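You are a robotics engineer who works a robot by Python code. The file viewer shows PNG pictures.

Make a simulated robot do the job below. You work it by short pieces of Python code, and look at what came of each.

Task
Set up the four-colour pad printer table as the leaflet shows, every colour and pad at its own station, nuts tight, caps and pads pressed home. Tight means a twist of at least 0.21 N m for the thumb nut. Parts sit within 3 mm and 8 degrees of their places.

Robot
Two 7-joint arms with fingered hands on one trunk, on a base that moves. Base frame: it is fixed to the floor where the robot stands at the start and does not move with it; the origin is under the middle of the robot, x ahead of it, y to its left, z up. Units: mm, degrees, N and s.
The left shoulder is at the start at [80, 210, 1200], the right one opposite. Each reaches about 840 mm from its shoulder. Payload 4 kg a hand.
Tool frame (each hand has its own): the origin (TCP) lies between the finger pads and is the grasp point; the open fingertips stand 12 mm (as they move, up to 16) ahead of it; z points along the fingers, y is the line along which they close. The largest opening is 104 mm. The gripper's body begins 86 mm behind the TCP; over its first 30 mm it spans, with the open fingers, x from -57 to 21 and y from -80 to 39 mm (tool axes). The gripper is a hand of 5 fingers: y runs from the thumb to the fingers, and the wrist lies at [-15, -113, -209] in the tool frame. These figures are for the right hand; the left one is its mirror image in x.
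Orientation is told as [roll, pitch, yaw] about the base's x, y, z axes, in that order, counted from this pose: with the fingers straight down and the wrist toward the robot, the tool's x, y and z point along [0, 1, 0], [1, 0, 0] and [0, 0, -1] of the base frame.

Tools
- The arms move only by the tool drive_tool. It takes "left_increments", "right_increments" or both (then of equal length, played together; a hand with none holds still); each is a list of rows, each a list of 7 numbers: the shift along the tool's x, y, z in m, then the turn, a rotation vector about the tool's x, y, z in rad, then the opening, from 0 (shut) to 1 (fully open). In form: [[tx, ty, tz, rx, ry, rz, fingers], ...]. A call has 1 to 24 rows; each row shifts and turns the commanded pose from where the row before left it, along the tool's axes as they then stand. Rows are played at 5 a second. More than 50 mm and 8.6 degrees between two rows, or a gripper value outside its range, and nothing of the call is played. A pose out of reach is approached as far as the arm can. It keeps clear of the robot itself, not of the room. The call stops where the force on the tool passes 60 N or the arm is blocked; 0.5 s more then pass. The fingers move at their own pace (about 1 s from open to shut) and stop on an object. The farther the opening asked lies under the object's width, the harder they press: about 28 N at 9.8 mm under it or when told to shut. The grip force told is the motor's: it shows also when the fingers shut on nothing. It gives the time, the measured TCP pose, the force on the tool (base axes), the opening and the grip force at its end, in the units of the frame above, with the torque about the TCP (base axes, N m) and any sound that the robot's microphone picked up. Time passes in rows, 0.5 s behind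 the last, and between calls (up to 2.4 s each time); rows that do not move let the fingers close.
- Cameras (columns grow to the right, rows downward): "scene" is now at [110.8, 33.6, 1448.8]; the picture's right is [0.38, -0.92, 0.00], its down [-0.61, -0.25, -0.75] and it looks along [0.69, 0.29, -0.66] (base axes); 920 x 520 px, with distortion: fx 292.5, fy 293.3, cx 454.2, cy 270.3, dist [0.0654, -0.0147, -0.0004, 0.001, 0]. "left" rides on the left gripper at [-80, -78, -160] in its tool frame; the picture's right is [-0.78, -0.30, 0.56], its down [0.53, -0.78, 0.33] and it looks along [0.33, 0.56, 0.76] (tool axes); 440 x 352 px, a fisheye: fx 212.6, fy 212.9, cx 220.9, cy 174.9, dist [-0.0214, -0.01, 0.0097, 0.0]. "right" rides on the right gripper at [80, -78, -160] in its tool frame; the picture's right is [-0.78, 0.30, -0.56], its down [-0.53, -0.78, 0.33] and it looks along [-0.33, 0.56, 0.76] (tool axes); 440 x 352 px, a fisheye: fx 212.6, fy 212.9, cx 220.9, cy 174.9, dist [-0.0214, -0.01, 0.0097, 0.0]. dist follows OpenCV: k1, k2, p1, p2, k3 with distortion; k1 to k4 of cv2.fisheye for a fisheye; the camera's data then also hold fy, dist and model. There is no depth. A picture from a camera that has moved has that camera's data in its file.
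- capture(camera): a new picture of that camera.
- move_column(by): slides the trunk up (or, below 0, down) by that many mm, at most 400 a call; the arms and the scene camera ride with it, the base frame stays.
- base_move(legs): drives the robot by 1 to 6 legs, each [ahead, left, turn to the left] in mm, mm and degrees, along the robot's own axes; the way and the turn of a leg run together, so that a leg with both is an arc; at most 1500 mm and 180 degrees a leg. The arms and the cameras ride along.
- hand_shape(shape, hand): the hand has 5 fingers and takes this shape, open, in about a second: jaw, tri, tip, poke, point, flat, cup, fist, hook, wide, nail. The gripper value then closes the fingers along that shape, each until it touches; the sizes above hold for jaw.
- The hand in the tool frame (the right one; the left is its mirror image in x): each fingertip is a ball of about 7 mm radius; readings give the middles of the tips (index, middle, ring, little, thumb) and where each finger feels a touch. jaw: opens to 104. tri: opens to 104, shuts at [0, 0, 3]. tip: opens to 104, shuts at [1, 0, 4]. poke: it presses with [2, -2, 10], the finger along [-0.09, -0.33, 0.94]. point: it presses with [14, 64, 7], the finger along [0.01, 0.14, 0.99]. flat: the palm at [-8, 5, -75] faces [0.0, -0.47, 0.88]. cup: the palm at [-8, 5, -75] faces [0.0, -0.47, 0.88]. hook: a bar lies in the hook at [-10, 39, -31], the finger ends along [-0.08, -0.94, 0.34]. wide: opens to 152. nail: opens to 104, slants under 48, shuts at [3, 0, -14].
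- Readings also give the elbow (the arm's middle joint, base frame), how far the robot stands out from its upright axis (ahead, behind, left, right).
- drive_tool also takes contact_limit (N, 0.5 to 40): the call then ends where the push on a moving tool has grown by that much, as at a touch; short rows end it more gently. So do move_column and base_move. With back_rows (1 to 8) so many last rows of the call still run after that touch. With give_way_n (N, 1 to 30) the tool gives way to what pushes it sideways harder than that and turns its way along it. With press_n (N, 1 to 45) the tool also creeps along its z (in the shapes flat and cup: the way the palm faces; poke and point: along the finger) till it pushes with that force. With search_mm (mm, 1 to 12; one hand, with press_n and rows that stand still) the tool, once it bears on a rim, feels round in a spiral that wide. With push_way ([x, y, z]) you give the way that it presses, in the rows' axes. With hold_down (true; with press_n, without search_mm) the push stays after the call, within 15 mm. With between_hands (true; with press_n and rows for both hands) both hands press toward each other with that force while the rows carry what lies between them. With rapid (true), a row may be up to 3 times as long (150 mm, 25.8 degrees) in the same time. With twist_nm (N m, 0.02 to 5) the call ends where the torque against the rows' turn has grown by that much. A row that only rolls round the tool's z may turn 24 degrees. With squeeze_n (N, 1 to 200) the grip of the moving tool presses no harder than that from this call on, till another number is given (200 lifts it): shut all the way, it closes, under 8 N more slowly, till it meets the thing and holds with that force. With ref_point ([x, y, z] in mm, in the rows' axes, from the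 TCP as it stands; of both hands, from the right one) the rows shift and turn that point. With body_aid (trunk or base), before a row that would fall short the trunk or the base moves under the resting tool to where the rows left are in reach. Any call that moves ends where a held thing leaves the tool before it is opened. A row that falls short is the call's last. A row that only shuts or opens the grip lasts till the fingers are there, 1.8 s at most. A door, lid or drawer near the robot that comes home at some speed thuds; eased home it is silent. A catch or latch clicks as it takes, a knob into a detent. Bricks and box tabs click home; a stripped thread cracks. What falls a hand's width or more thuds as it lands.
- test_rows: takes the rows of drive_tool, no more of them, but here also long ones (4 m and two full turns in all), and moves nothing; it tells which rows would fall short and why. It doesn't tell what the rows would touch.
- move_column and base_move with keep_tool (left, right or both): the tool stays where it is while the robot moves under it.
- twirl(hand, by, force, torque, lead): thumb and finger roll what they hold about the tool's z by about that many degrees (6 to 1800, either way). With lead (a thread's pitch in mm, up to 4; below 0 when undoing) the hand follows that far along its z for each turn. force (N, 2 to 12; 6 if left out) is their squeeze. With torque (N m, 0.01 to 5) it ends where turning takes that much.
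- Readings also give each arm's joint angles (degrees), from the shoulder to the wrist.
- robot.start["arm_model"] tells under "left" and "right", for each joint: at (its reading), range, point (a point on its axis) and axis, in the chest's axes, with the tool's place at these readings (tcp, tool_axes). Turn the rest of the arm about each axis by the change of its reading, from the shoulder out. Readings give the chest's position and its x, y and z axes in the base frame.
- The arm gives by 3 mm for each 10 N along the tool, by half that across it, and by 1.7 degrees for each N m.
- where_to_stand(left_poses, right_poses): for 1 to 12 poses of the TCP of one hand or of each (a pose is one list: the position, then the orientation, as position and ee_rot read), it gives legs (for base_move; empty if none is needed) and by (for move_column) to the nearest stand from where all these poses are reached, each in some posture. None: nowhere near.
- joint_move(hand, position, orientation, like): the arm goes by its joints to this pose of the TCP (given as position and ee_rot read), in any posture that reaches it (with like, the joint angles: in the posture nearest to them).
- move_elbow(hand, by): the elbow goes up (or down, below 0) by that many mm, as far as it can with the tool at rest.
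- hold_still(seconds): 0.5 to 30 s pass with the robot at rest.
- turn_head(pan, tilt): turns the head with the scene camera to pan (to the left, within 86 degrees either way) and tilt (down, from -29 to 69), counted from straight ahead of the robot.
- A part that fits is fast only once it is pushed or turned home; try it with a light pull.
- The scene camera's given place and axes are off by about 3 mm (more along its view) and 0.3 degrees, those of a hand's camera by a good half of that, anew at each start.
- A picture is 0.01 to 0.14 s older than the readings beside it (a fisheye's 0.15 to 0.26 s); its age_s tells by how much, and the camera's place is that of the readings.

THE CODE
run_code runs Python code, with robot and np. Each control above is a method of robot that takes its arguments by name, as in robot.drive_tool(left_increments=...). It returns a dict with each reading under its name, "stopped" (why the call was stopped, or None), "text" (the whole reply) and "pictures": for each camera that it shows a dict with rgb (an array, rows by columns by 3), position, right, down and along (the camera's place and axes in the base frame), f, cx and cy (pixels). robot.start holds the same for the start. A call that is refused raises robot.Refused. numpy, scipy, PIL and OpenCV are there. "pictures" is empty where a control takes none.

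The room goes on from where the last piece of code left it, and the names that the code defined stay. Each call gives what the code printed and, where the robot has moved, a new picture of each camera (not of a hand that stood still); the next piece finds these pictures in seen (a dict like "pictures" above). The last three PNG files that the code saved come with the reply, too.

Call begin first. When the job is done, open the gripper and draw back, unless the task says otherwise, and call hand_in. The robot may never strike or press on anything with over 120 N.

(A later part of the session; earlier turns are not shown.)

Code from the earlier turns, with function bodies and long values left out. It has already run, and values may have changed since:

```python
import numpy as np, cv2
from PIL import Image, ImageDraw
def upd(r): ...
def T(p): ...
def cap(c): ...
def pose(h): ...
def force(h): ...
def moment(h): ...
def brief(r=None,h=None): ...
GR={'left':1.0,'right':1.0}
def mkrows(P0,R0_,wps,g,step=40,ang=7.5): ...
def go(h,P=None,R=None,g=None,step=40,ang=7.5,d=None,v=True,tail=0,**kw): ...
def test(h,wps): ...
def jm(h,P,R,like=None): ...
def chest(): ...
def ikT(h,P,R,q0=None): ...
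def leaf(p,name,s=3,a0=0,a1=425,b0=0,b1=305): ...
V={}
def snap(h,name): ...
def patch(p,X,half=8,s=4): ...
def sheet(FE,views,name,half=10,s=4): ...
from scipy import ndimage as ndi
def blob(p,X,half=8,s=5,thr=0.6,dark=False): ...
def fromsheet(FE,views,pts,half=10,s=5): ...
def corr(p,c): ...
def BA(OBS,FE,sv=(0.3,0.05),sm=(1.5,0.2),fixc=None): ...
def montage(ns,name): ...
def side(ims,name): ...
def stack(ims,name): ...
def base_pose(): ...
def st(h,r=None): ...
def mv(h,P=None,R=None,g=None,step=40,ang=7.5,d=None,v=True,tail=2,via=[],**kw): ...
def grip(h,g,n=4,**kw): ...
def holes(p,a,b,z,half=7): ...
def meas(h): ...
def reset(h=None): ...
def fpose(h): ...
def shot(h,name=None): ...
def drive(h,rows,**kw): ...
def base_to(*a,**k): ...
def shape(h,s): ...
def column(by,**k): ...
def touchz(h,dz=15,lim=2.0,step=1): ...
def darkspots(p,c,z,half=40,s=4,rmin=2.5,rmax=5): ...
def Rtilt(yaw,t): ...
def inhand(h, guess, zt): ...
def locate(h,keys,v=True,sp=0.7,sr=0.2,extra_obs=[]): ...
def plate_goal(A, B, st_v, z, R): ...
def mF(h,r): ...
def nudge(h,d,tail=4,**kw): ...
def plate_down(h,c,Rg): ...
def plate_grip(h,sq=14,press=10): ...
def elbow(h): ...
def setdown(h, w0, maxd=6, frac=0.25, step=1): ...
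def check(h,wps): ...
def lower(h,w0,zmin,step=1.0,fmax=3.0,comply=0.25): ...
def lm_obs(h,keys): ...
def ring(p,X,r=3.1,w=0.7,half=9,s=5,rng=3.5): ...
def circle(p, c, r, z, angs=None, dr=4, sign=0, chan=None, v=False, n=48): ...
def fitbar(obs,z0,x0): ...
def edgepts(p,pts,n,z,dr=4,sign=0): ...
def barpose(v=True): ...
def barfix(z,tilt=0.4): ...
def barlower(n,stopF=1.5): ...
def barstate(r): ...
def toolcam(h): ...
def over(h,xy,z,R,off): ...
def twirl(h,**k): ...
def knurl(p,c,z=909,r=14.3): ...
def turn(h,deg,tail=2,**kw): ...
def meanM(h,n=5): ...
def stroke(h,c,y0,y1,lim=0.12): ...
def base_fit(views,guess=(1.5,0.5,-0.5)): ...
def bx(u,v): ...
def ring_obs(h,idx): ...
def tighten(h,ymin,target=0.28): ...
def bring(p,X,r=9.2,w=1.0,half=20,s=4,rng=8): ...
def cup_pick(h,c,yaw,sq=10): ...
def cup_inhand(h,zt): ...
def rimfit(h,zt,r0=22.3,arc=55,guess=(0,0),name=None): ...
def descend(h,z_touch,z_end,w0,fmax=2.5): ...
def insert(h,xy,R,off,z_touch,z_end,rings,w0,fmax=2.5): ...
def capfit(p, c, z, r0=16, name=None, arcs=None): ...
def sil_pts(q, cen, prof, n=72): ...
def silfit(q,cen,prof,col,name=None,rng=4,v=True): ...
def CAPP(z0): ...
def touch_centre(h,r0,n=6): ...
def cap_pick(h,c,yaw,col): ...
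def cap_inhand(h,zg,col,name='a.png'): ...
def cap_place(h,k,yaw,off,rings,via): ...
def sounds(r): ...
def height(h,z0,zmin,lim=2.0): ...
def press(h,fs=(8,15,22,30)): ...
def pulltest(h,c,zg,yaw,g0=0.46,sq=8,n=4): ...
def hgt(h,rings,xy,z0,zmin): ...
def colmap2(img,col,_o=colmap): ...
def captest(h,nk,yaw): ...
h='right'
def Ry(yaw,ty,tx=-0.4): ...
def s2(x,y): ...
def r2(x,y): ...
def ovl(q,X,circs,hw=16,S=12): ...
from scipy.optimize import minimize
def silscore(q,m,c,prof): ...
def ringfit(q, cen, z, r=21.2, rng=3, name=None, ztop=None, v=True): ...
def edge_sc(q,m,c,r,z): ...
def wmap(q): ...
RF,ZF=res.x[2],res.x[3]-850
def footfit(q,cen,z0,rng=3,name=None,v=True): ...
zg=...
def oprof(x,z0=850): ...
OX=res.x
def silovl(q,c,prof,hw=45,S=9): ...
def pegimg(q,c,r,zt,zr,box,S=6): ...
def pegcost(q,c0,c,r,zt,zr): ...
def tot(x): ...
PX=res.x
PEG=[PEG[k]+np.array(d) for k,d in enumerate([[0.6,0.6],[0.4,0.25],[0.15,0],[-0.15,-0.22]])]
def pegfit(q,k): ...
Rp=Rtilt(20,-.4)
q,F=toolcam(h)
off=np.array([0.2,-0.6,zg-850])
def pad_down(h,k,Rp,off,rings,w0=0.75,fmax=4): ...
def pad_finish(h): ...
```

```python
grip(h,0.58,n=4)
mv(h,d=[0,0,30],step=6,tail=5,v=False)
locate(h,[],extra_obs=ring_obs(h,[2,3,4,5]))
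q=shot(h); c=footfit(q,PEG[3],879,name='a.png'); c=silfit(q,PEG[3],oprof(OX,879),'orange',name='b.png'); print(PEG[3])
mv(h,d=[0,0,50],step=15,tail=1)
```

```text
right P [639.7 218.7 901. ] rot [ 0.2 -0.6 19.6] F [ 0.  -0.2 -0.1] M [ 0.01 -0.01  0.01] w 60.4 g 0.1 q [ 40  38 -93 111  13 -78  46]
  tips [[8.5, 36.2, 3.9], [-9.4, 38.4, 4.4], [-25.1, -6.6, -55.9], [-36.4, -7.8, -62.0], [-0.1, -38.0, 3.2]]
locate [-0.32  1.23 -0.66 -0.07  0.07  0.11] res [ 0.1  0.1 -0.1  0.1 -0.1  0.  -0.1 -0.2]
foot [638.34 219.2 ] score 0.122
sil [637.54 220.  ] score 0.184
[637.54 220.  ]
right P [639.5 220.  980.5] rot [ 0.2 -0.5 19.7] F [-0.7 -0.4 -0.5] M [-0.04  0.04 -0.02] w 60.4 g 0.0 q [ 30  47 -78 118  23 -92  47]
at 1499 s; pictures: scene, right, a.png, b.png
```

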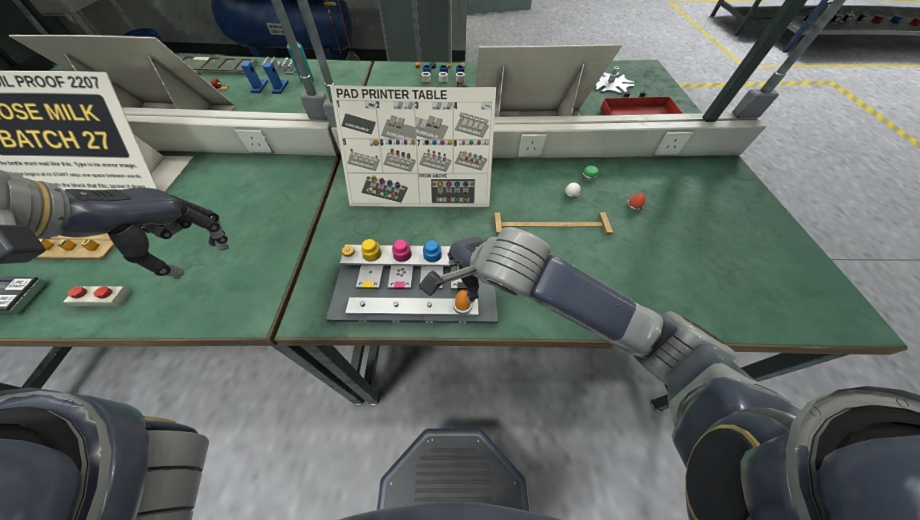

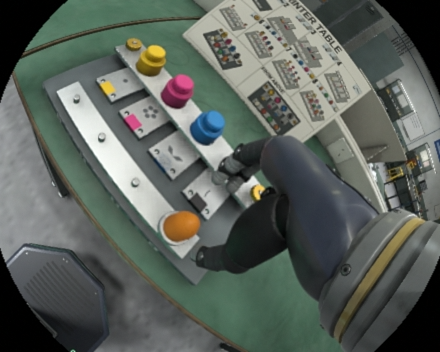

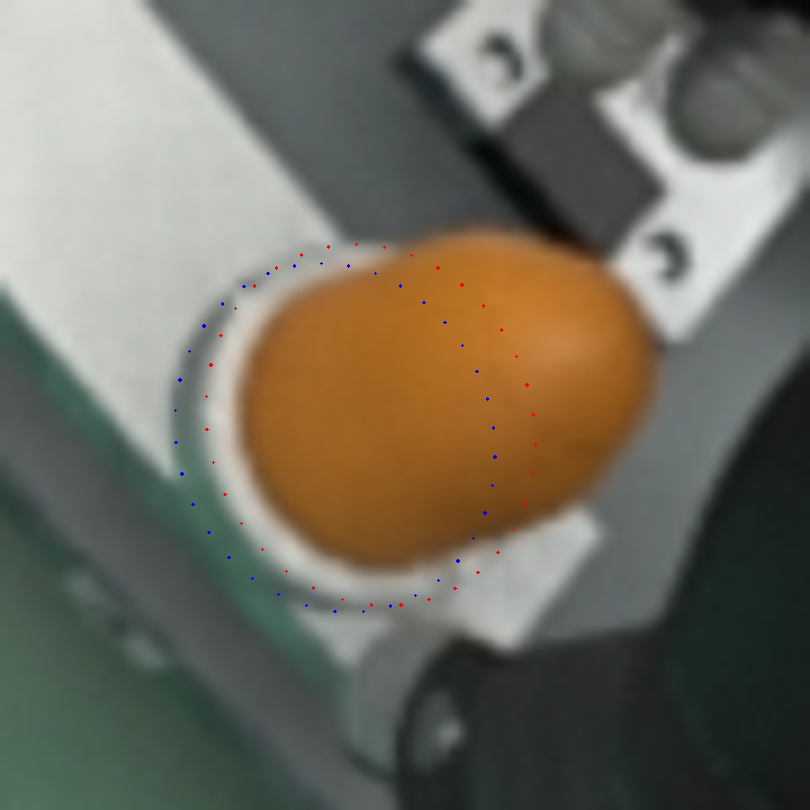

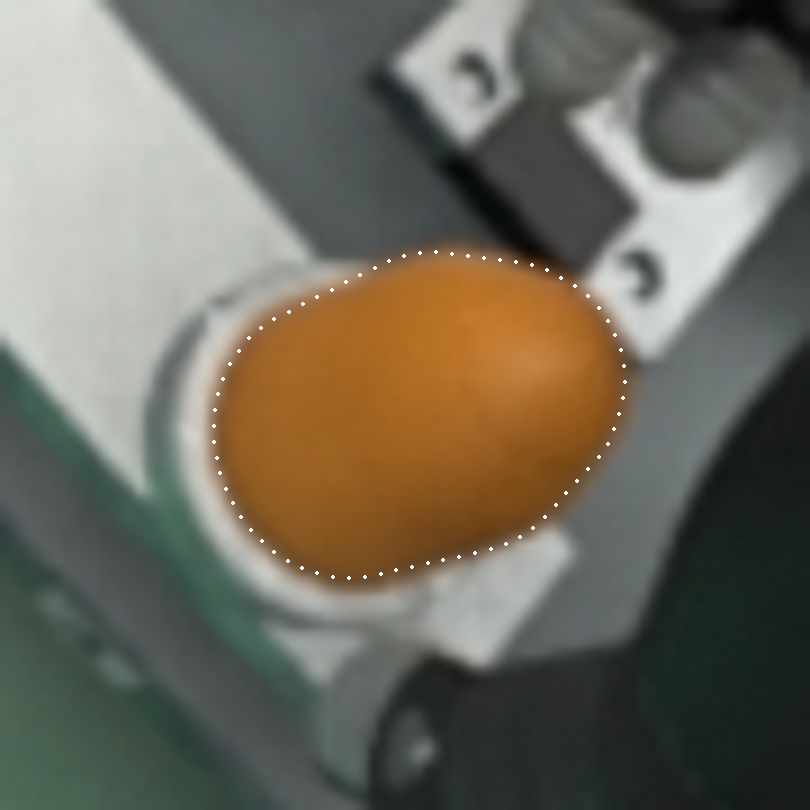

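```python
mv(h,[690,130,1040],Rtilt(15,-.4),via=[([642,220,1020],Rtilt(20,-.4))],step=30,tail=1,v=False); print(elbow(h))
r=base_to(440,-30); print(r['stopped']); st(h); print(elbow(h),elbow('left'))
views=[([1075,-230,965],15),([1130,-270,960],15),([1160,-205,940],10)]
for i,(P,y) in enumerate(views):
    if not check(h,[(P,Rtilt(y,-.4))]): break
    mv(h,P,Rtilt(y,-.4),step=25,tail=5,v=False) if i<2 else None
    if i<2: shot(h,'gp%d'%i)
Image.fromarray(np.hstack([V['gp0']['rgb'],V['gp1']['rgb']])).resize((1760,704),Image.BICUBIC).save('a.png')
ims=[ovl(V[nm],[*c_,870],[(*c_,RF,860,(255,0,0))],hw=32,S=8) for nm in ['gp0','gp1'] for c_ in [(1134,-199),(1047,-120),(995,-293)]]
Image.fromarray(np.vstack([np.hstack(ims[:3]),np.hstack(ims[3:])])).save('b.png')
```

```text
[ 476. -136. 1069.]
base [ 440.1  -33.8 1252. ] [435.9 -32.3   0.6] None
None
right P [ 909.4 -146.1 1039. ] rot [-0.1 -0.1 15.3] F [ 0.2 -0.8 -0.2] M [-0.02 -0.02  0.01] w 60.5 g 0.1 q [ 39  54 -64 116  37 -96  35]
[ 694. -409. 1068.] [ 425.  460. 1296.]
at 1508 s; pictures: scene, right, left, a.png, b.png
```

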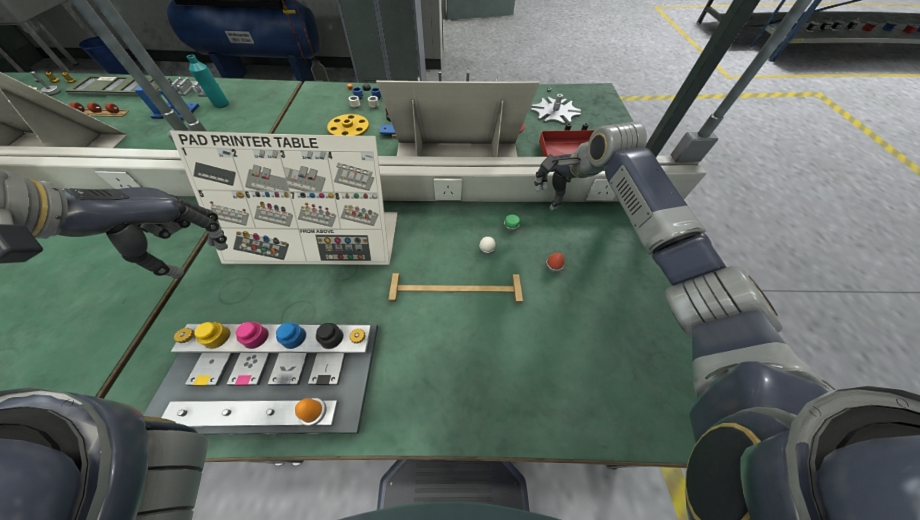

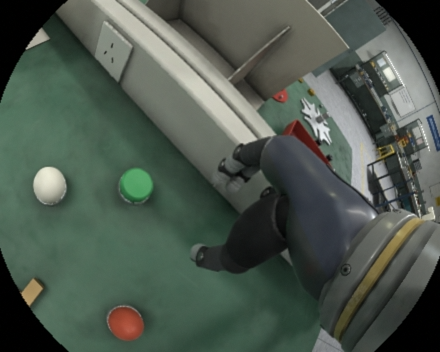

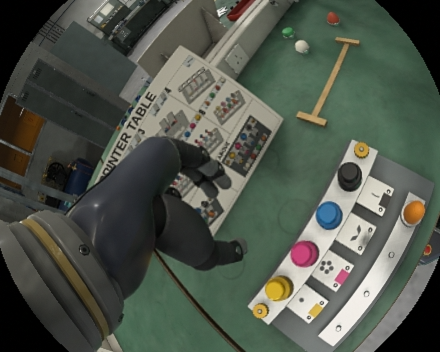

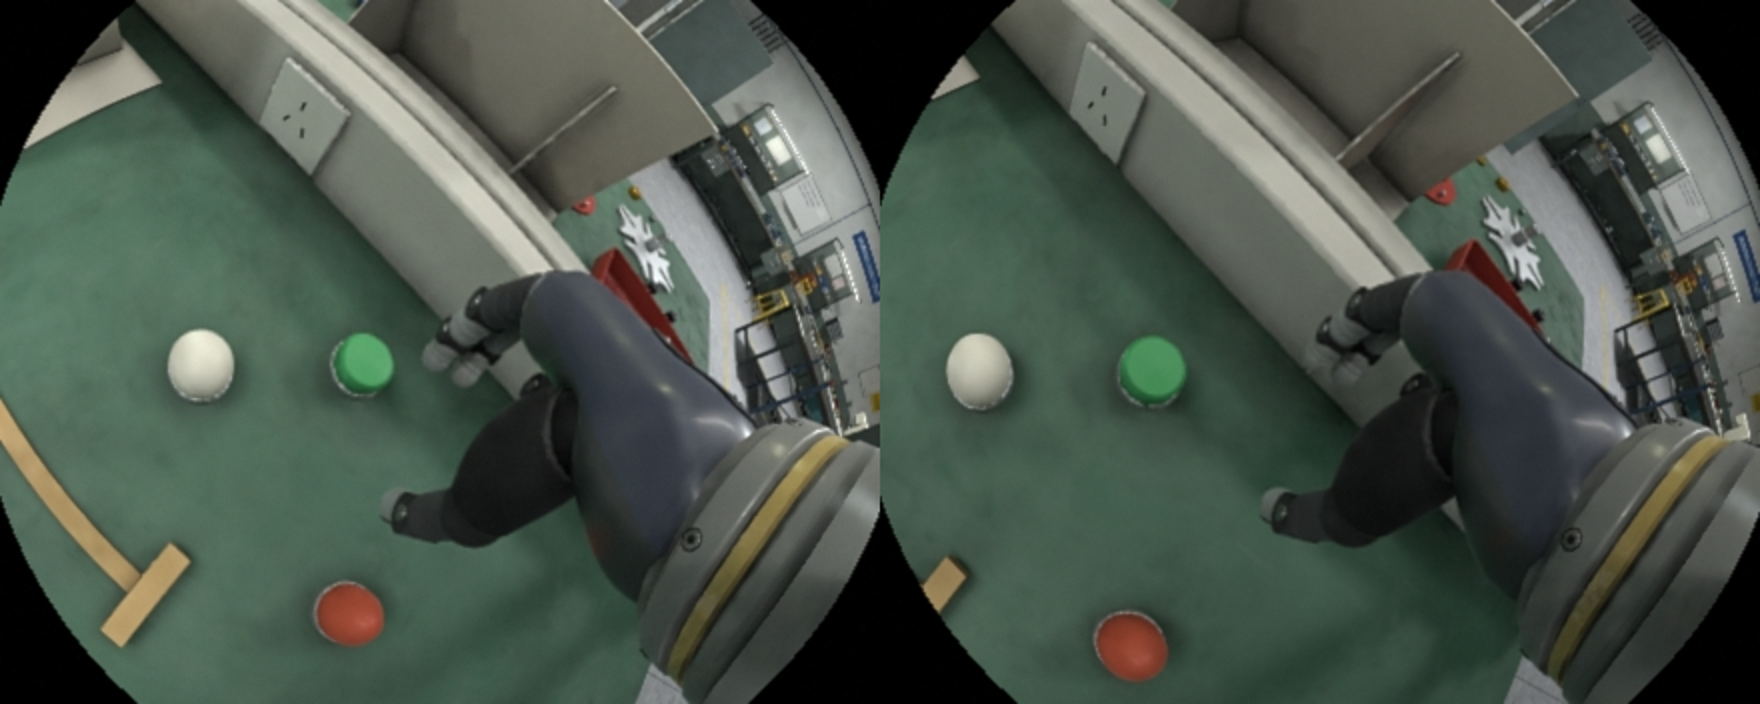

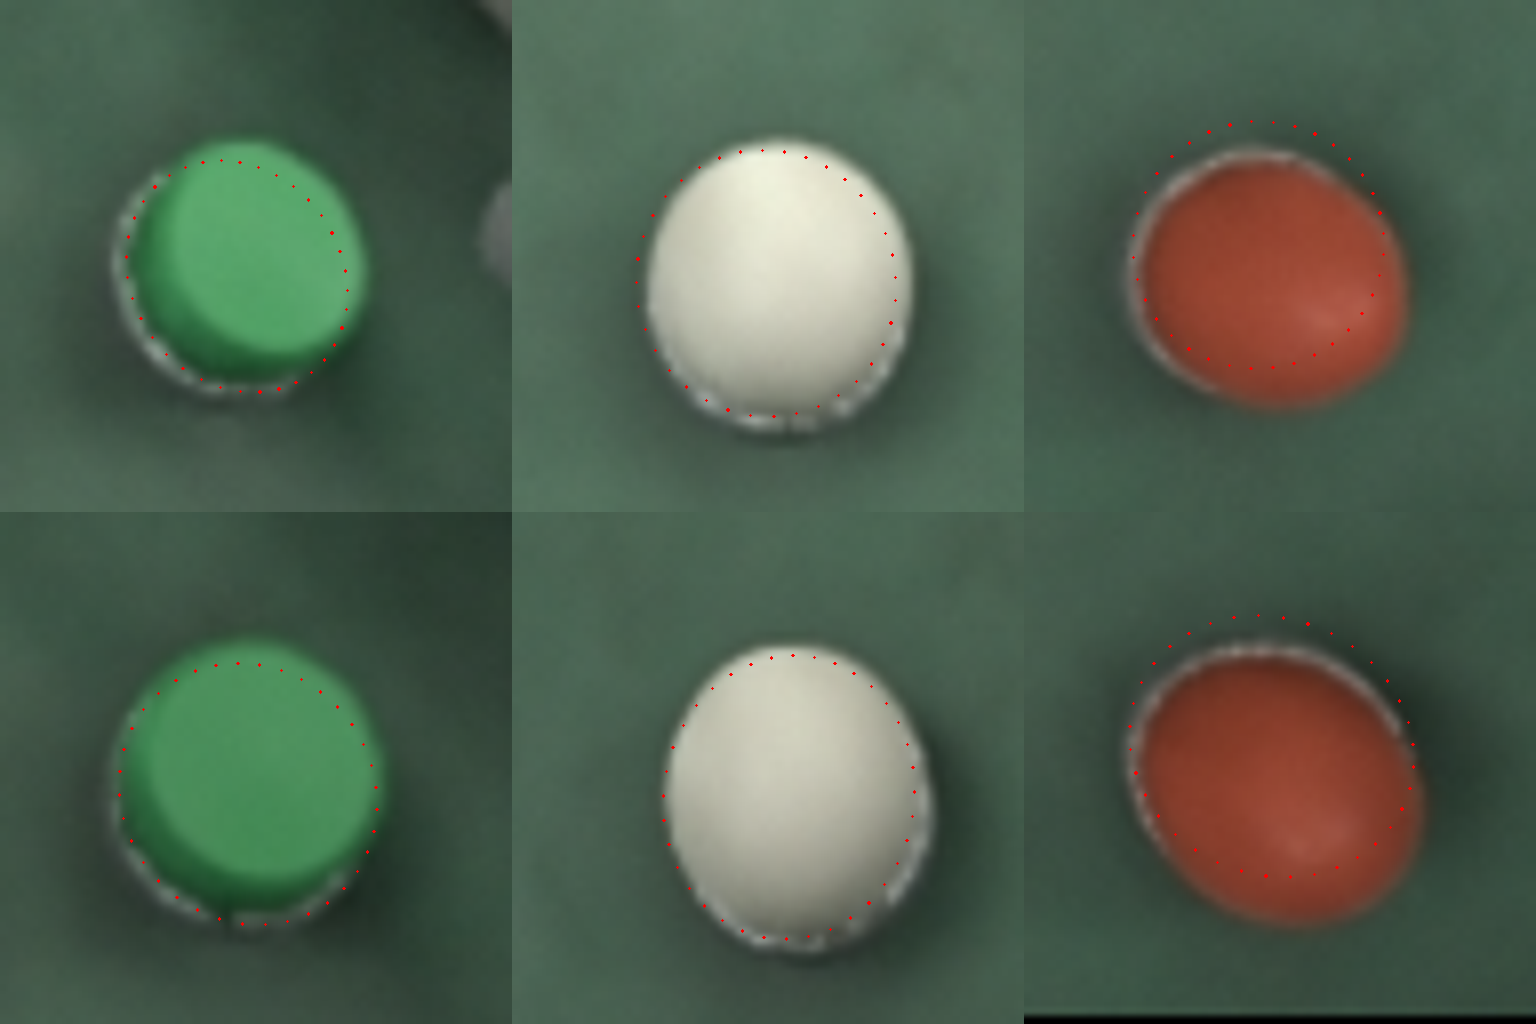

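```python
c=footfit(V['gp0'],(1133,-198),850,rng=5); c=footfit(V['gp1'],c,850,rng=5)
Rp=Rtilt(15,-.4)
mv(h,[c[0],c[1],905],Rp,g=0.64,via=[([c[0],c[1],945],Rp)],step=15,tail=5)
q=shot(h,'gp2'); c=footfit(q,c,850,name='a.png')
def gmap(img):
    a=img.astype(float); return (a[...,1]-0.5*(a[...,0]+a[...,2]))/(a.sum(2)+30)*2
Q=[V[n] for n in ['gp0','gp1','gp2']]; CS=[footfit(q_,c,850,v=False) for q_ in Q]; M=[ndi.gaussian_filter(gmap(q_['rgb']),0.5) for q_ in Q]
def gprof(x,z0=850): return [(x[0],z0+10),(x[0],z0+x[1]-1.5),(x[0]-1.5,z0+x[1])]
x0=np.array([20,30.])
res=minimize(lambda x:-sum(silscore(q_,m,c_,gprof(x)) for q_,m,c_ in zip(Q,M,CS)),x0,method='Powell',bounds=[(17,22),(20,40)]); print(res.x.round(1),res.fun); GX=res.x
Image.fromarray(np.hstack([silovl(q_,c_,gprof(GX),hw=35,S=8) for q_,c_ in zip(Q,CS)])).save('b.png')
```

```text
foot [1131.2 -197.6] score 0.068
foot [1131.6 -198.4] score 0.055
right P [1131.7 -198.3  904.9] rot [-0.  -0.3 15.1] F [ 0.2  0.1 -0.2] M [-0.01  0.   -0.01] w 66.7 g 0.0 q [ 23  59 -58  52  44 -55   5]
foot [1131.8 -199.4] score 0.079
[19.3 32.2] -0.369932205929021
at 1511 s; pictures: scene, right, a.png, b.png
```

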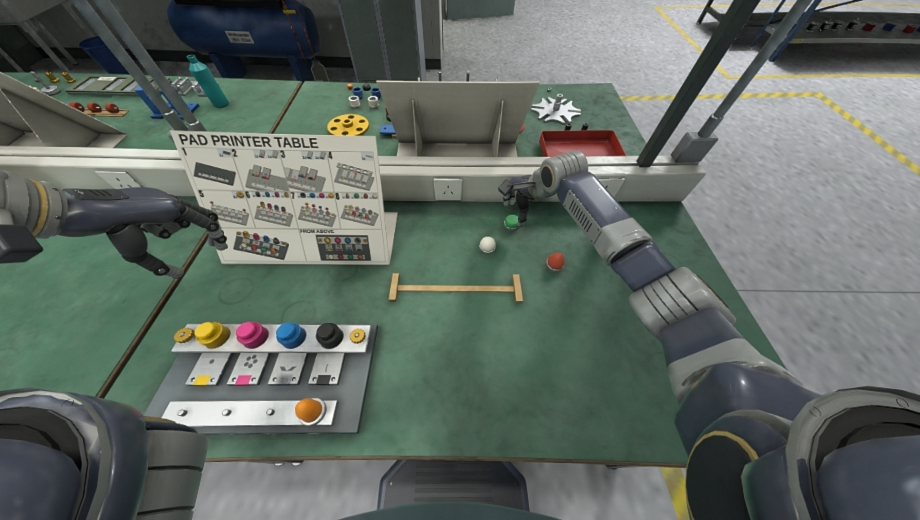

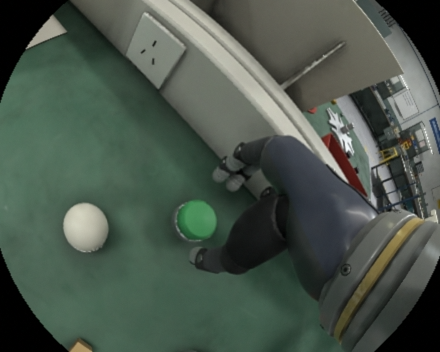

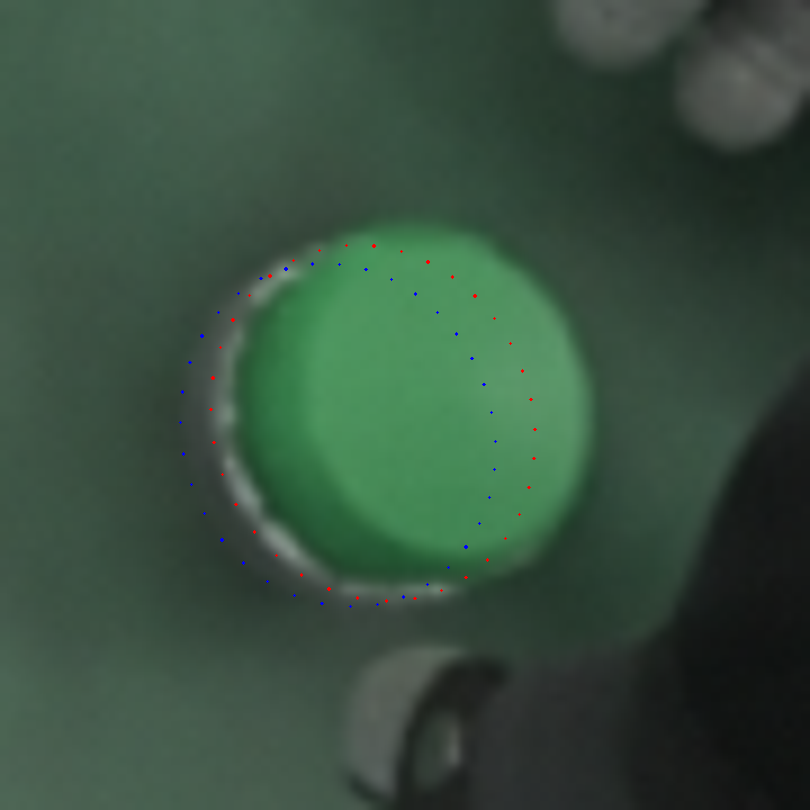

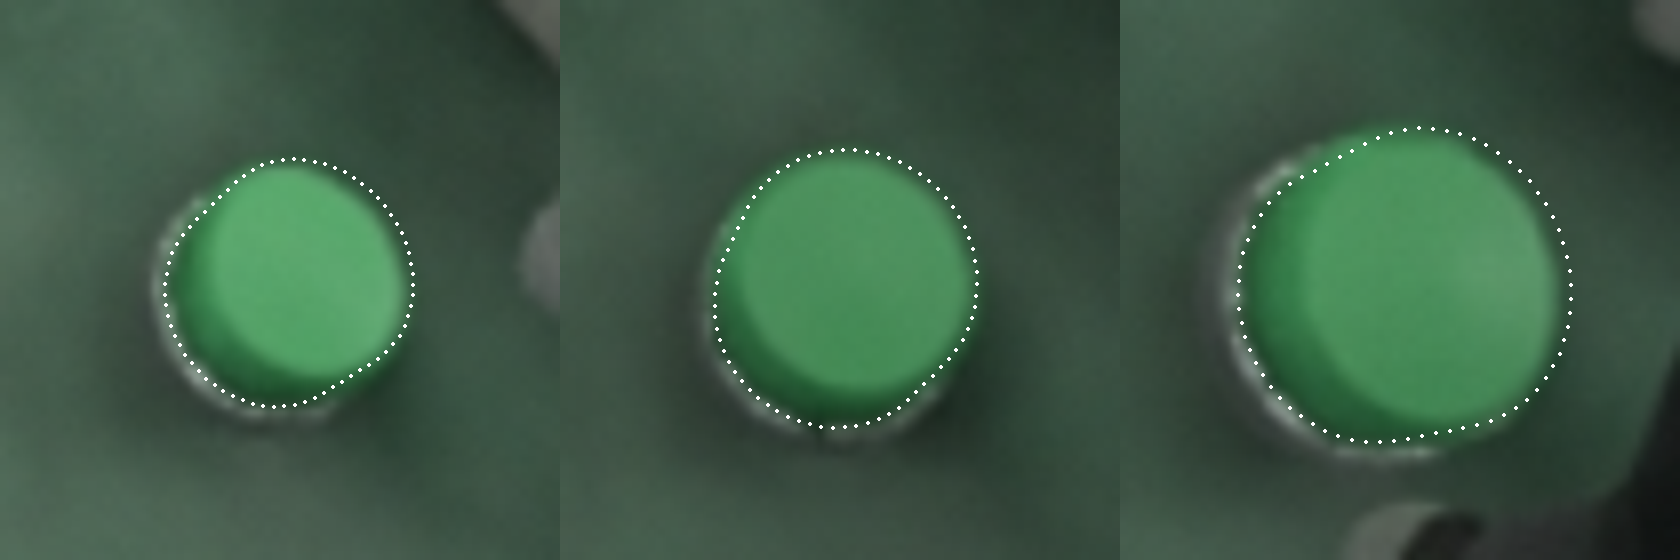

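```python
r=mv(h,[1131.6,-199.0,873.8],Rp,step=5,contact_limit=3,tail=3)
if not r['stopped']:
    zg=fpose(h)[0][2]
    q0,F=toolcam(h); footfit(q0,(0,0),850-zg)
    grip(h,0.1,n=5,squeeze_n=12)
    r=mv(h,d=[0,0,30],step=5,tail=5)
    q,F=toolcam(h); c=footfit(q,(0,0),850-zg,name='a.png'); off=np.array([c[0],-c[1],zg-850]); print(off); tc=touch_centre(h,20,5)
    Image.fromarray(np.hstack([silovl(q_,c,[(20,860-zg),(20,875-zg),(17.5,879-zg)],hw=40,S=8) for q_ in (q0,q)])).save('b.png')
    r=upd(robot.hold_still(seconds=2)); print(mF(h,r))
```

```text
right P [1131.7 -198.5  873.5] rot [-0.  -0.4 15.1] F [-0.2 -0.1 -0.3] M [-0.    0.02 -0.02] w 66.7 g 0.1 q [ 23  57 -60  49  44 -50   4]
foot [-1.4 -0.8] score 0.084
right P [1131.7 -198.2  873.2] rot [-0.  -0.3 15.1] F [-0.1  0.   0.1] M [ 0.01  0.01 -0.01] w 34.1 g 12.3 q [ 23  57 -60  49  44 -50   4]
  | right_touch: [[7.0, 18.6, 3.6], [-7.8, 19.2, 3.8], -, -, [0.1, -20.7, 3.3]]
  tips [[9.7, 22.9, 4.1], [-9.3, 24.3, 4.5], [-25.7, -5.9, -64.2], [-37.7, -6.7, -68.9], [1.0, -26.0, 3.8]]
right P [1132.  -198.   903.4] rot [-0.  -0.3 15.2] F [-0.   0.1 -0.7] M [-0.02  0.02 -0.01] w 34.0 g 12.2 q [ 24  59 -59  52  44 -55   6]
  | right_touch: [[7.3, 18.7, 4.5], [-8.2, 19.1, 4.0], -, -, [0.0, -21.5, 3.6]]
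foot [-1.6 -0.2] score 0.064
[-1.6   0.2  23.48]
touch centre [-0.28 -0.45  3.51] 5
[-0.01  0.1  -0.9 ]
at 1522 s; pictures: scene, right, a.png, b.png
```

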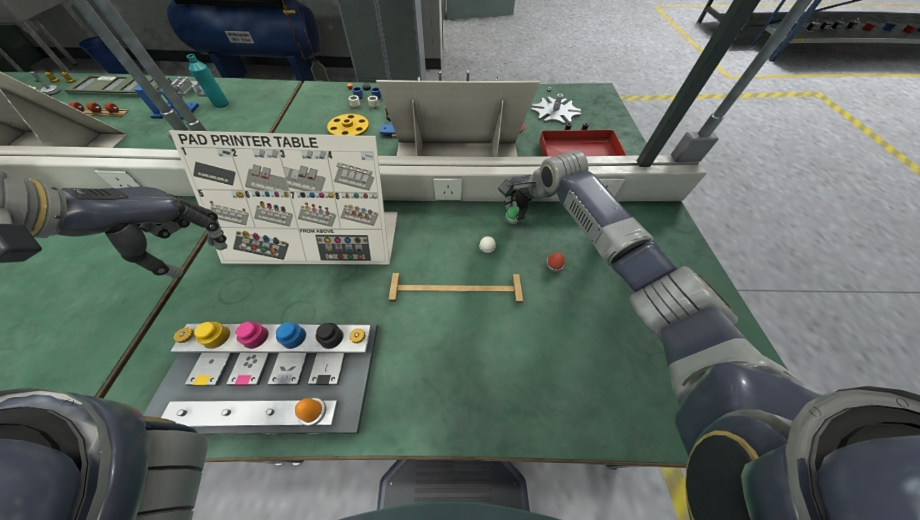

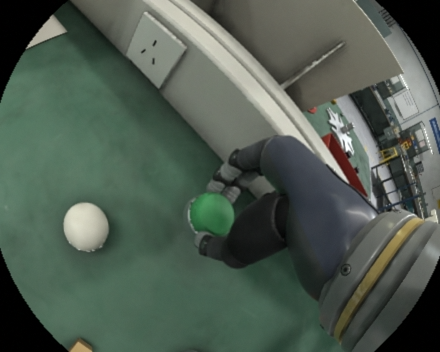

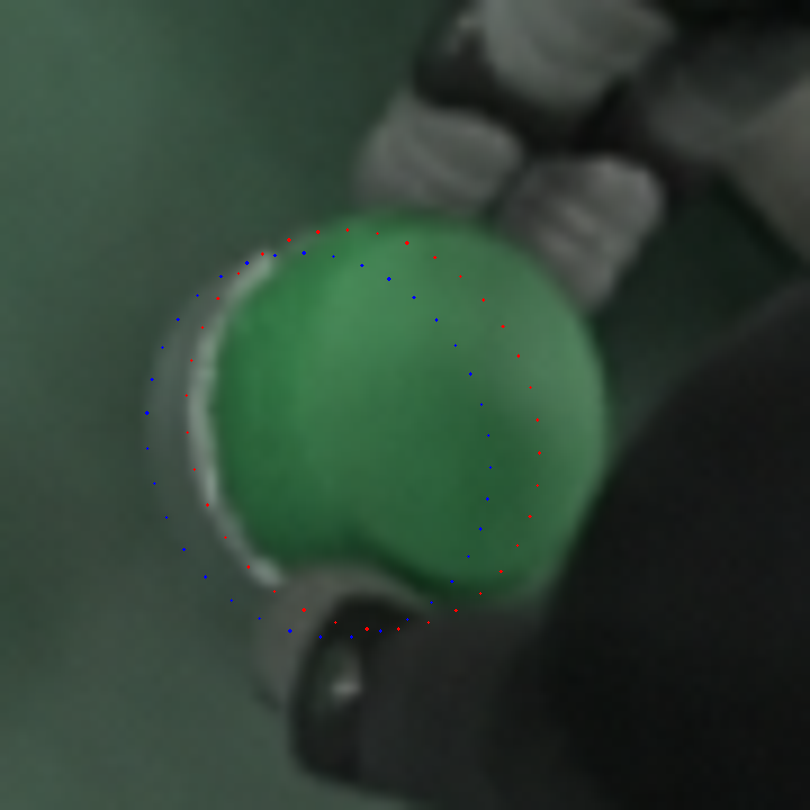

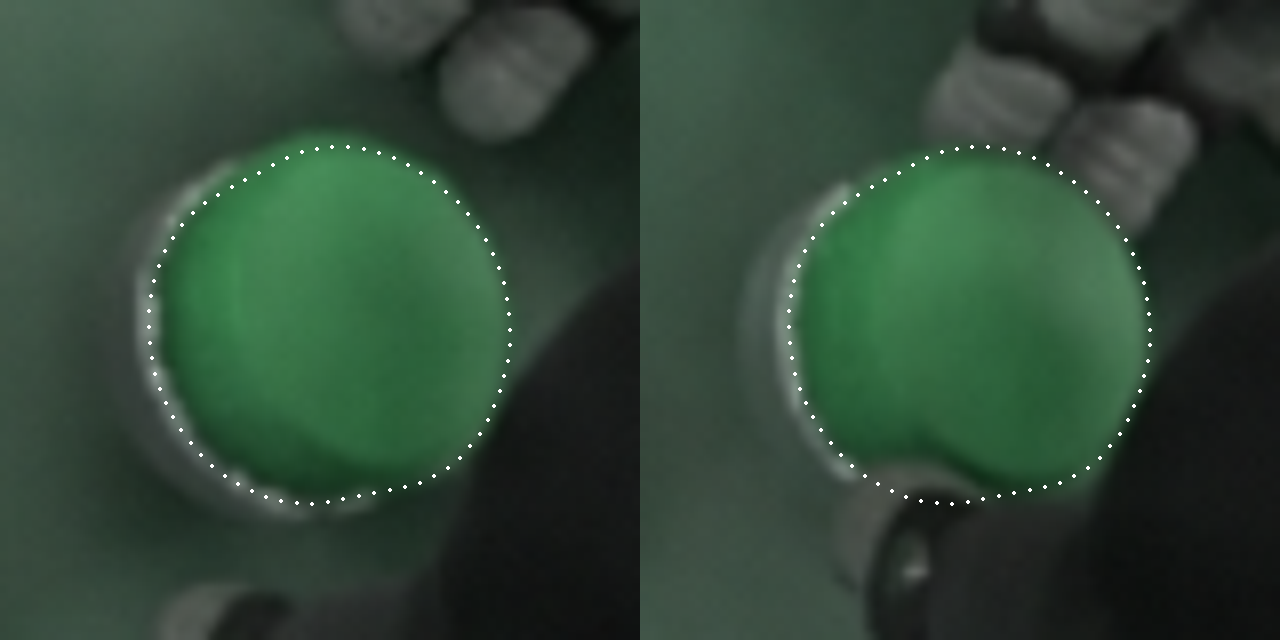

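```python
off=np.array([-1.1,-0.1,zg-850])
def carry_back(h,k,stand,yaw):
    P=fpose(h)[0]; cb=chest()[0]
    mv(h,[cb[0]+470,cb[1]-60,1030],Rtilt(20,-.4),via=[([P[0]-10,P[1],990],Rtilt(15,-.4))],step=25,tail=1,v=False)
    r=base_to(*stand); print(r['stopped']); st(h); print(elbow(h))
    Rp=Rtilt(yaw,-.4)
    wps=[([PEG[k][0]+25,PEG[k][1]+25,1000],Rp),([PEG[k][0]+25,PEG[k][1],940],Rp),([PEG[k][0],PEG[k][1],900],Rp)]
    if check(h,wps):
        mv(h,*wps[1],via=wps[:1],step=20,tail=5); print(elbow(h))
    return Rp
Rp=carry_back(h,2,(220,290),20)
locate(h,[],extra_obs=ring_obs(h,[0,1,2,3,4]))
locate(h,[],extra_obs=ring_obs(h,[0,1,2,3,4]))
q=shot(h); print([pegfit(q,k) for k in (0,1,2)])
Image.fromarray(q['rgb']).resize((1320,1056),Image.BICUBIC).save('a.png')
```

```text
base [ 222.5  283.6 1252.8] [220.  282.1   0.9] None
  | right_touch: [[6.9, 18.0, 4.4], [-8.2, 19.0, 4.2], -, -, [-0.1, -21.0, 3.2]]
None
right P [ 693.7  223.8 1030.9] rot [ 0.1 -0.6 20.1] F [-0.5  0.7 -0.6] M [-0.05 -0.01 -0.01] w 33.8 g 12.1 q [ 32  55 -66 112  36 -93  37]
[ 501.  -68. 1073.]
right P [665.2 295.3 939.5] rot [ 0.1 -0.6 20. ] F [ 0.  -0.1 -1. ] M [0.   0.01 0.01] w 33.8 g 11.9 q [ 25  45 -80 107  18 -84  48]
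  | right_touch: [[7.7, 18.9, 3.8], [-7.9, 18.9, 4.0], -, -, [0.0, -21.3, 2.9]]
[ 487.  -32. 1039.]
locate [-0.51  0.4  -0.92 -0.01  0.07  0.  ] res [-0.   0.1  0.2 -0.2 -0.   0.1 -0.2  0.2 -0.1 -0.1]
locate [ 0.08  0.12 -0.22 -0.01  0.   -0.02] res [-0.   0.1  0.1 -0.2  0.   0.1 -0.1  0.1 -0.  -0.2]
[(array([-0.09,  0.14]), np.float64(-0.95)), (array([-0.02, -0.03]), np.float64(-0.89)), (array([-0.18,  0.17]), np.float64(-0.75))]
at 1531 s; pictures: scene, right, left, a.png
```

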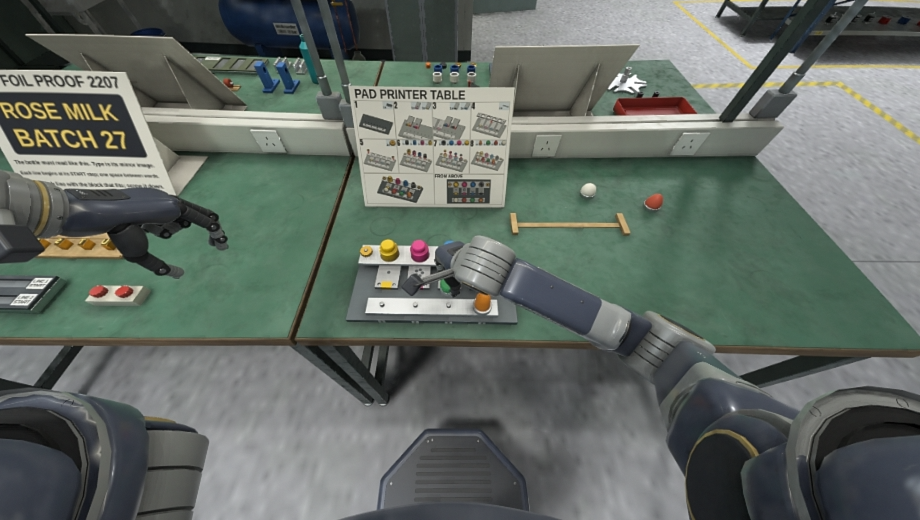

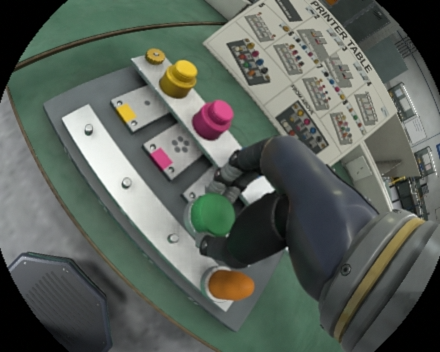

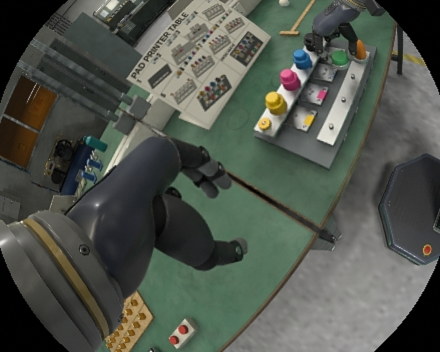

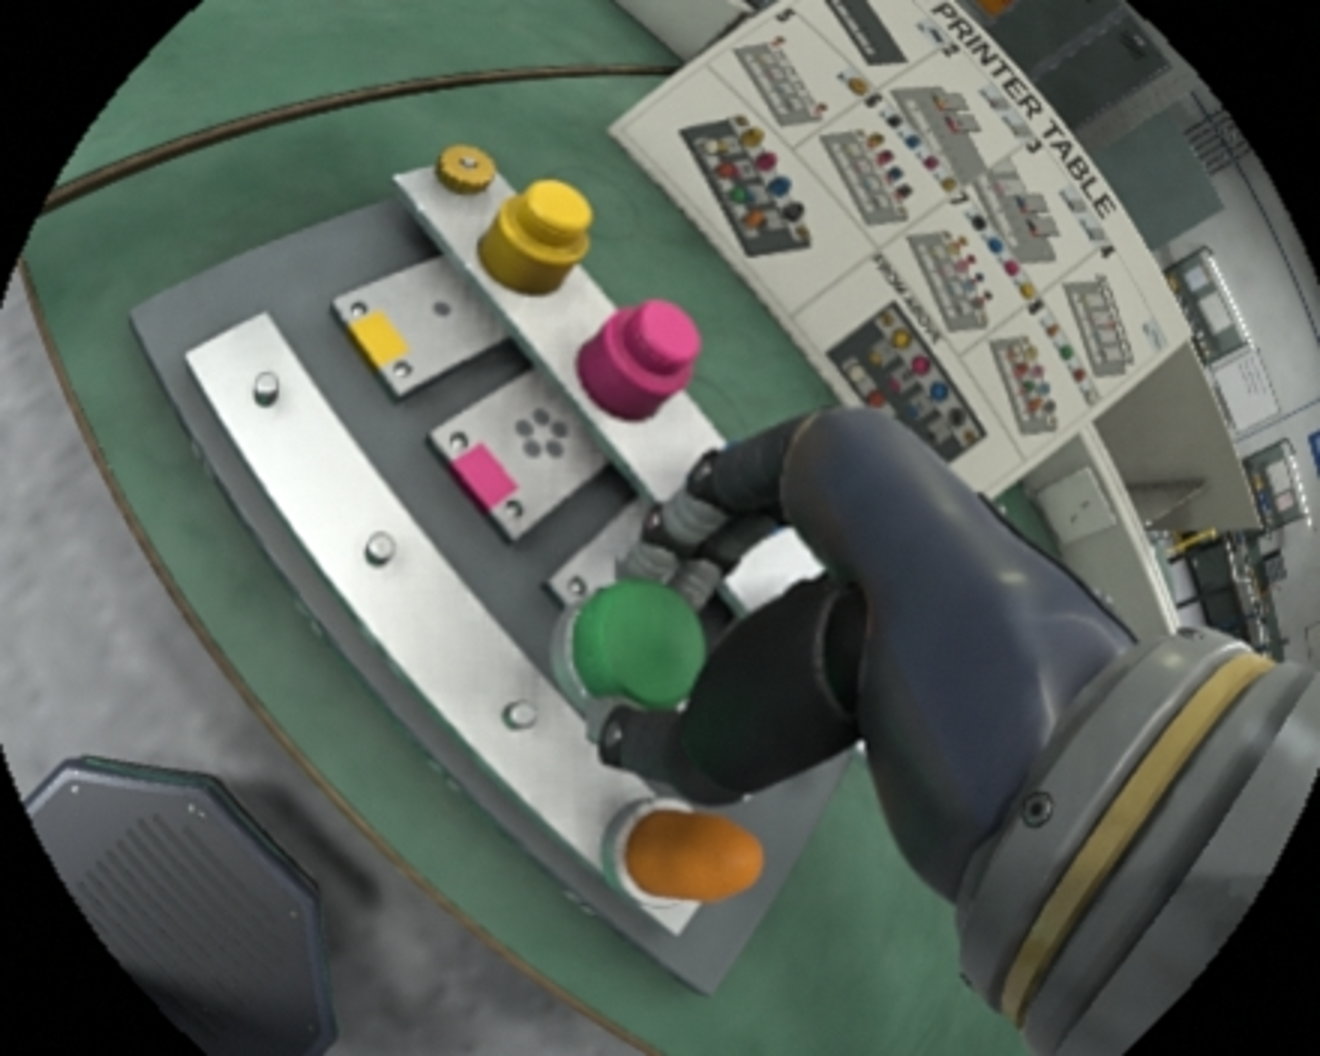

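```python
q,F=toolcam(h); c2=footfit(q,(-1,0),850-zg,rng=2); touch_centre(h,20,4)
pad_down(h,2,Rp,off,[0,1,2,3],w0=0.85)
```

```text
foot [ 2. -2.] score 0.028
touch centre [-0.24 -0.31  3.78] 4
err [ 0.24 -0.94] [637.9 298.2 914.8]
1.9 [-0.1 -0.3 -1. ] []
1.0 [ 0.2 -0.5 -0.7] []
-0.1 [ 0.3 -0.6 -0.6] []
-1.0 [ 0.1 -0.  -0.8] []
-1.7 [ 0.2 -0.1 -0.9] []
-2.4 [0.  0.3 0.3] []
-3.1 [0.5 0.5 2.1] []
-3.7 [0.7 0.6 3.7] []
at 1543 s; pictures: scene, right
```

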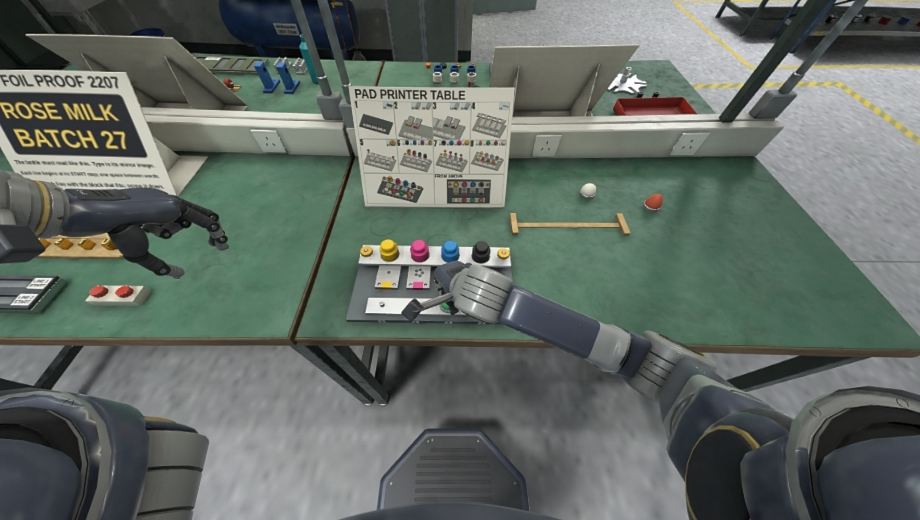

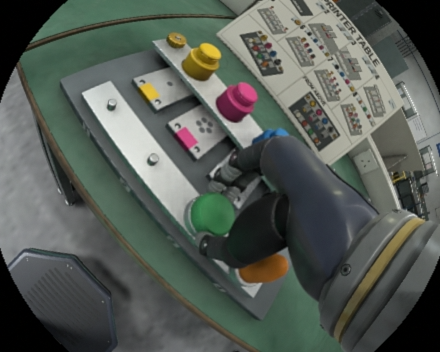

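```python
locate(h,[],extra_obs=ring_obs(h,[0,1,2,3])); P,Rr=fpose(h); print('err',(PEG[2]-(P+Rr@off)[:2]).round(2),P.round(1))
r=upd(robot.hold_still(seconds=1)); print(mF(h,r))
for i in range(3):
    r=nudge(h,[0.35,0.35,0],tail=3); F=mF(h,r); print(fpose(h)[0].round(1),F.round(1),sounds(r))
    if F[2]<1: break
```

```text
locate [-0.02  1.    0.24  0.04 -0.02  0.13] res [-0.3  0.1  0.1 -0.2  0.1  0.1 -0.1 -0.1]
err [0.   0.21] [638.1 297.1 908.7]
[0.9  0.68 3.22]
[638.4 297.1 908.9] [1.2 0.7 3.2] ['right_touch: [[6.8, 18.3, 4.2], [-8.0, 19.5, 4.2], -, -, [-0.4, -21.1, 2.8]]']
[638.7 297.3 908.7] [ 0.6  0.1 -0.8] ['right_touch: [[7.2, 19.1, 4.3], [-7.7, 19.4, 3.8], -, -, [-1.3, -21.0, 2.9]]']
at 1546 s; pictures: scene
```

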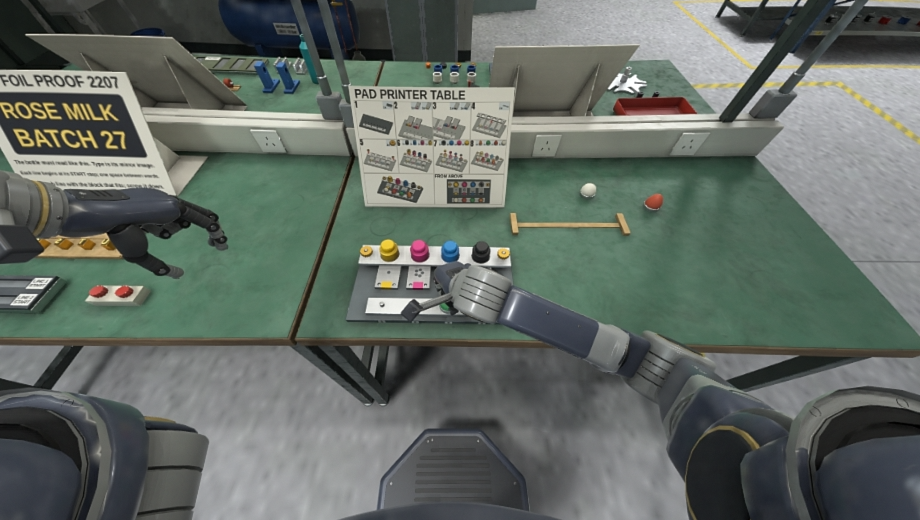

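```python
def pad_go(h,off,n=10,fmax=3.2):
    zt=888.7+off[2]
    for i in range(n):
        r=nudge(h,[0,0,-1],tail=2); F=mF(h,r); print(round(fpose(h)[0][2]-zt,1),F.round(1),sounds(r)[1:])
        if 'snap' in r['text']: return True
        if F[2]>fmax or r['stopped']: break
        if np.hypot(F[0],F[1])>0.8: nudge(h,[.3*F[0],.3*F[1],0],tail=0)
    return False
print(pad_go(h,off))
```

```text
-4.6 [-0.   0.1 -0.9] []
-5.3 [-0.2 -0.1 -0.7] []
-6.3 [-0.7 -0.  -0.9] []
-7.5 [-0.8  0.1 -0.6] []
-8.7 [-0.2  0.1 -0.4] []
-9.7 [-0.4 -0.5 -0.9] []
-10.9 [ 0.1 -0.2 -0.3] []
-11.9 [-0.1  0.1  2.7] []
-12.6 [0.7 0.4 3.3] ['heard: snap']
True
at 1552 s; pictures: scene, right
```

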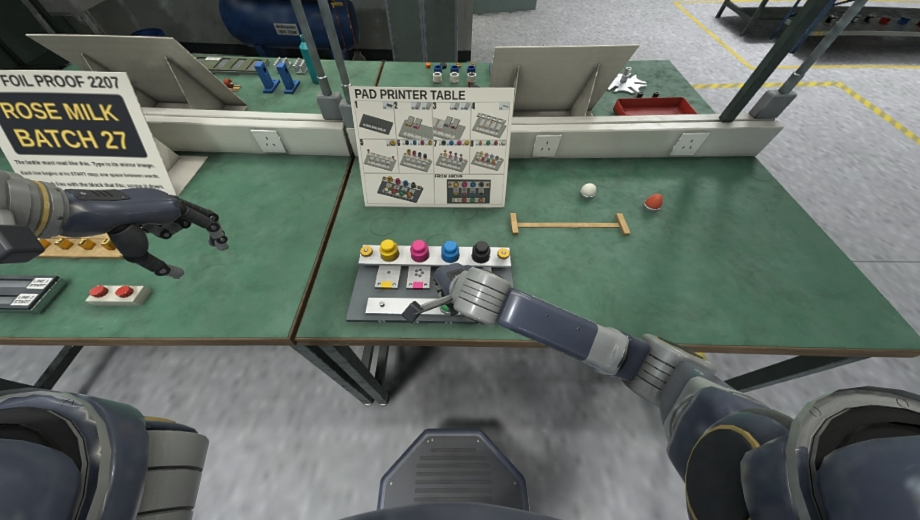

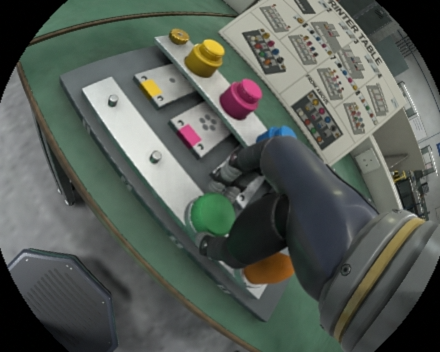

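```python
pad_finish(h)
grip(h,0.62,n=4)
mv(h,d=[0,0,30],step=6,tail=5,v=False)
locate(h,[],extra_obs=ring_obs(h,[0,1,2,3]))
q=shot(h); c=footfit(q,PEG[2],878,name='a.png',rng=2); print(PEG[2])
mv(h,d=[0,0,70],step=15,tail=1)
```

```text
6 [639.1 296.9 900.4] [1.3 0.4 5. ] ['right_touch: [[7.1, 19.2, 3.8], [-8.0, 19.0, 3.4], -, -, [-0.3, -20.1, 2.6]]']
10 [639.2 296.9 900.1] [-0.3 -0.2  8.4] ['right_touch: [[7.2, 17.6, 3.7], [-8.5, 18.7, 2.4], -, -, [0.0, -21.2, 2.7]]']
pull [639.  296.8 900.6] [-0.5 -0.2  7.4] []
pull [638.8 296.7 901.1] [0.7 0.7 5.2] []
pull [638.7 296.7 901.5] [0.1 0.  3.7] []
pull [638.7 296.6 901.9] [-0.2  0.2  3.4] []
pull [638.9 296.7 902.3] [1.9 0.3 2. ] []
pull [639.  296.8 902.6] [1.  0.4 1.5] []
pull [639.2 296.8 902.9] [ 0.9  2.3 -0.3] []
pull [639.1 296.7 903.2] [ 2.4  2.9 -0.6] []
pull [639.  296.6 903.5] [ 2.   3.2 -3.3] []
back [638.9 296.6 902.5] [ 1.9  3.7 -2.8] []
back [638.9 296.6 901.6] [ 0.8  1.9 -1.5] []
back [638.9 296.6 901. ] [0.6 2.2 0.5] []
back [638.8 296.6 900.4] [1.6 1.9 0.6] []
back [638.8 296.6 899.9] [0.5 1.3 3. ] []
right P [638.6 296.6 900. ] rot [ 0.1 -0.4 20. ] F [0.2 0.5 0.9] M [0.01 0.01 0.01] w 64.6 g 0.1 q [ 30  38 -89 108  11 -81  51]
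  tips [[8.5, 39.1, 3.9], [-8.5, 38.9, 3.7], [-25.0, -7.1, -55.5], [-37.1, -7.7, -62.3], [0.5, -40.1, 2.8]]
locate [-0.93  0.58 -1.5  -0.08  0.11  0.14] res [-0.   0.1  0.   0.   0.   0.1 -0.2 -0.2]
foot [638.51 295.52] score 0.027
[638.51 296.32]
right P [637.7 296.9 998.9] rot [ 0.  -0.3 20.1] F [ 0.2 -0.4 -0.1] M [ 0.01  0.01 -0.03] w 64.6 g 0.0 q [ 19  50 -73 115  24 -97  51]
at 1573 s; pictures: scene, right, a.png
```

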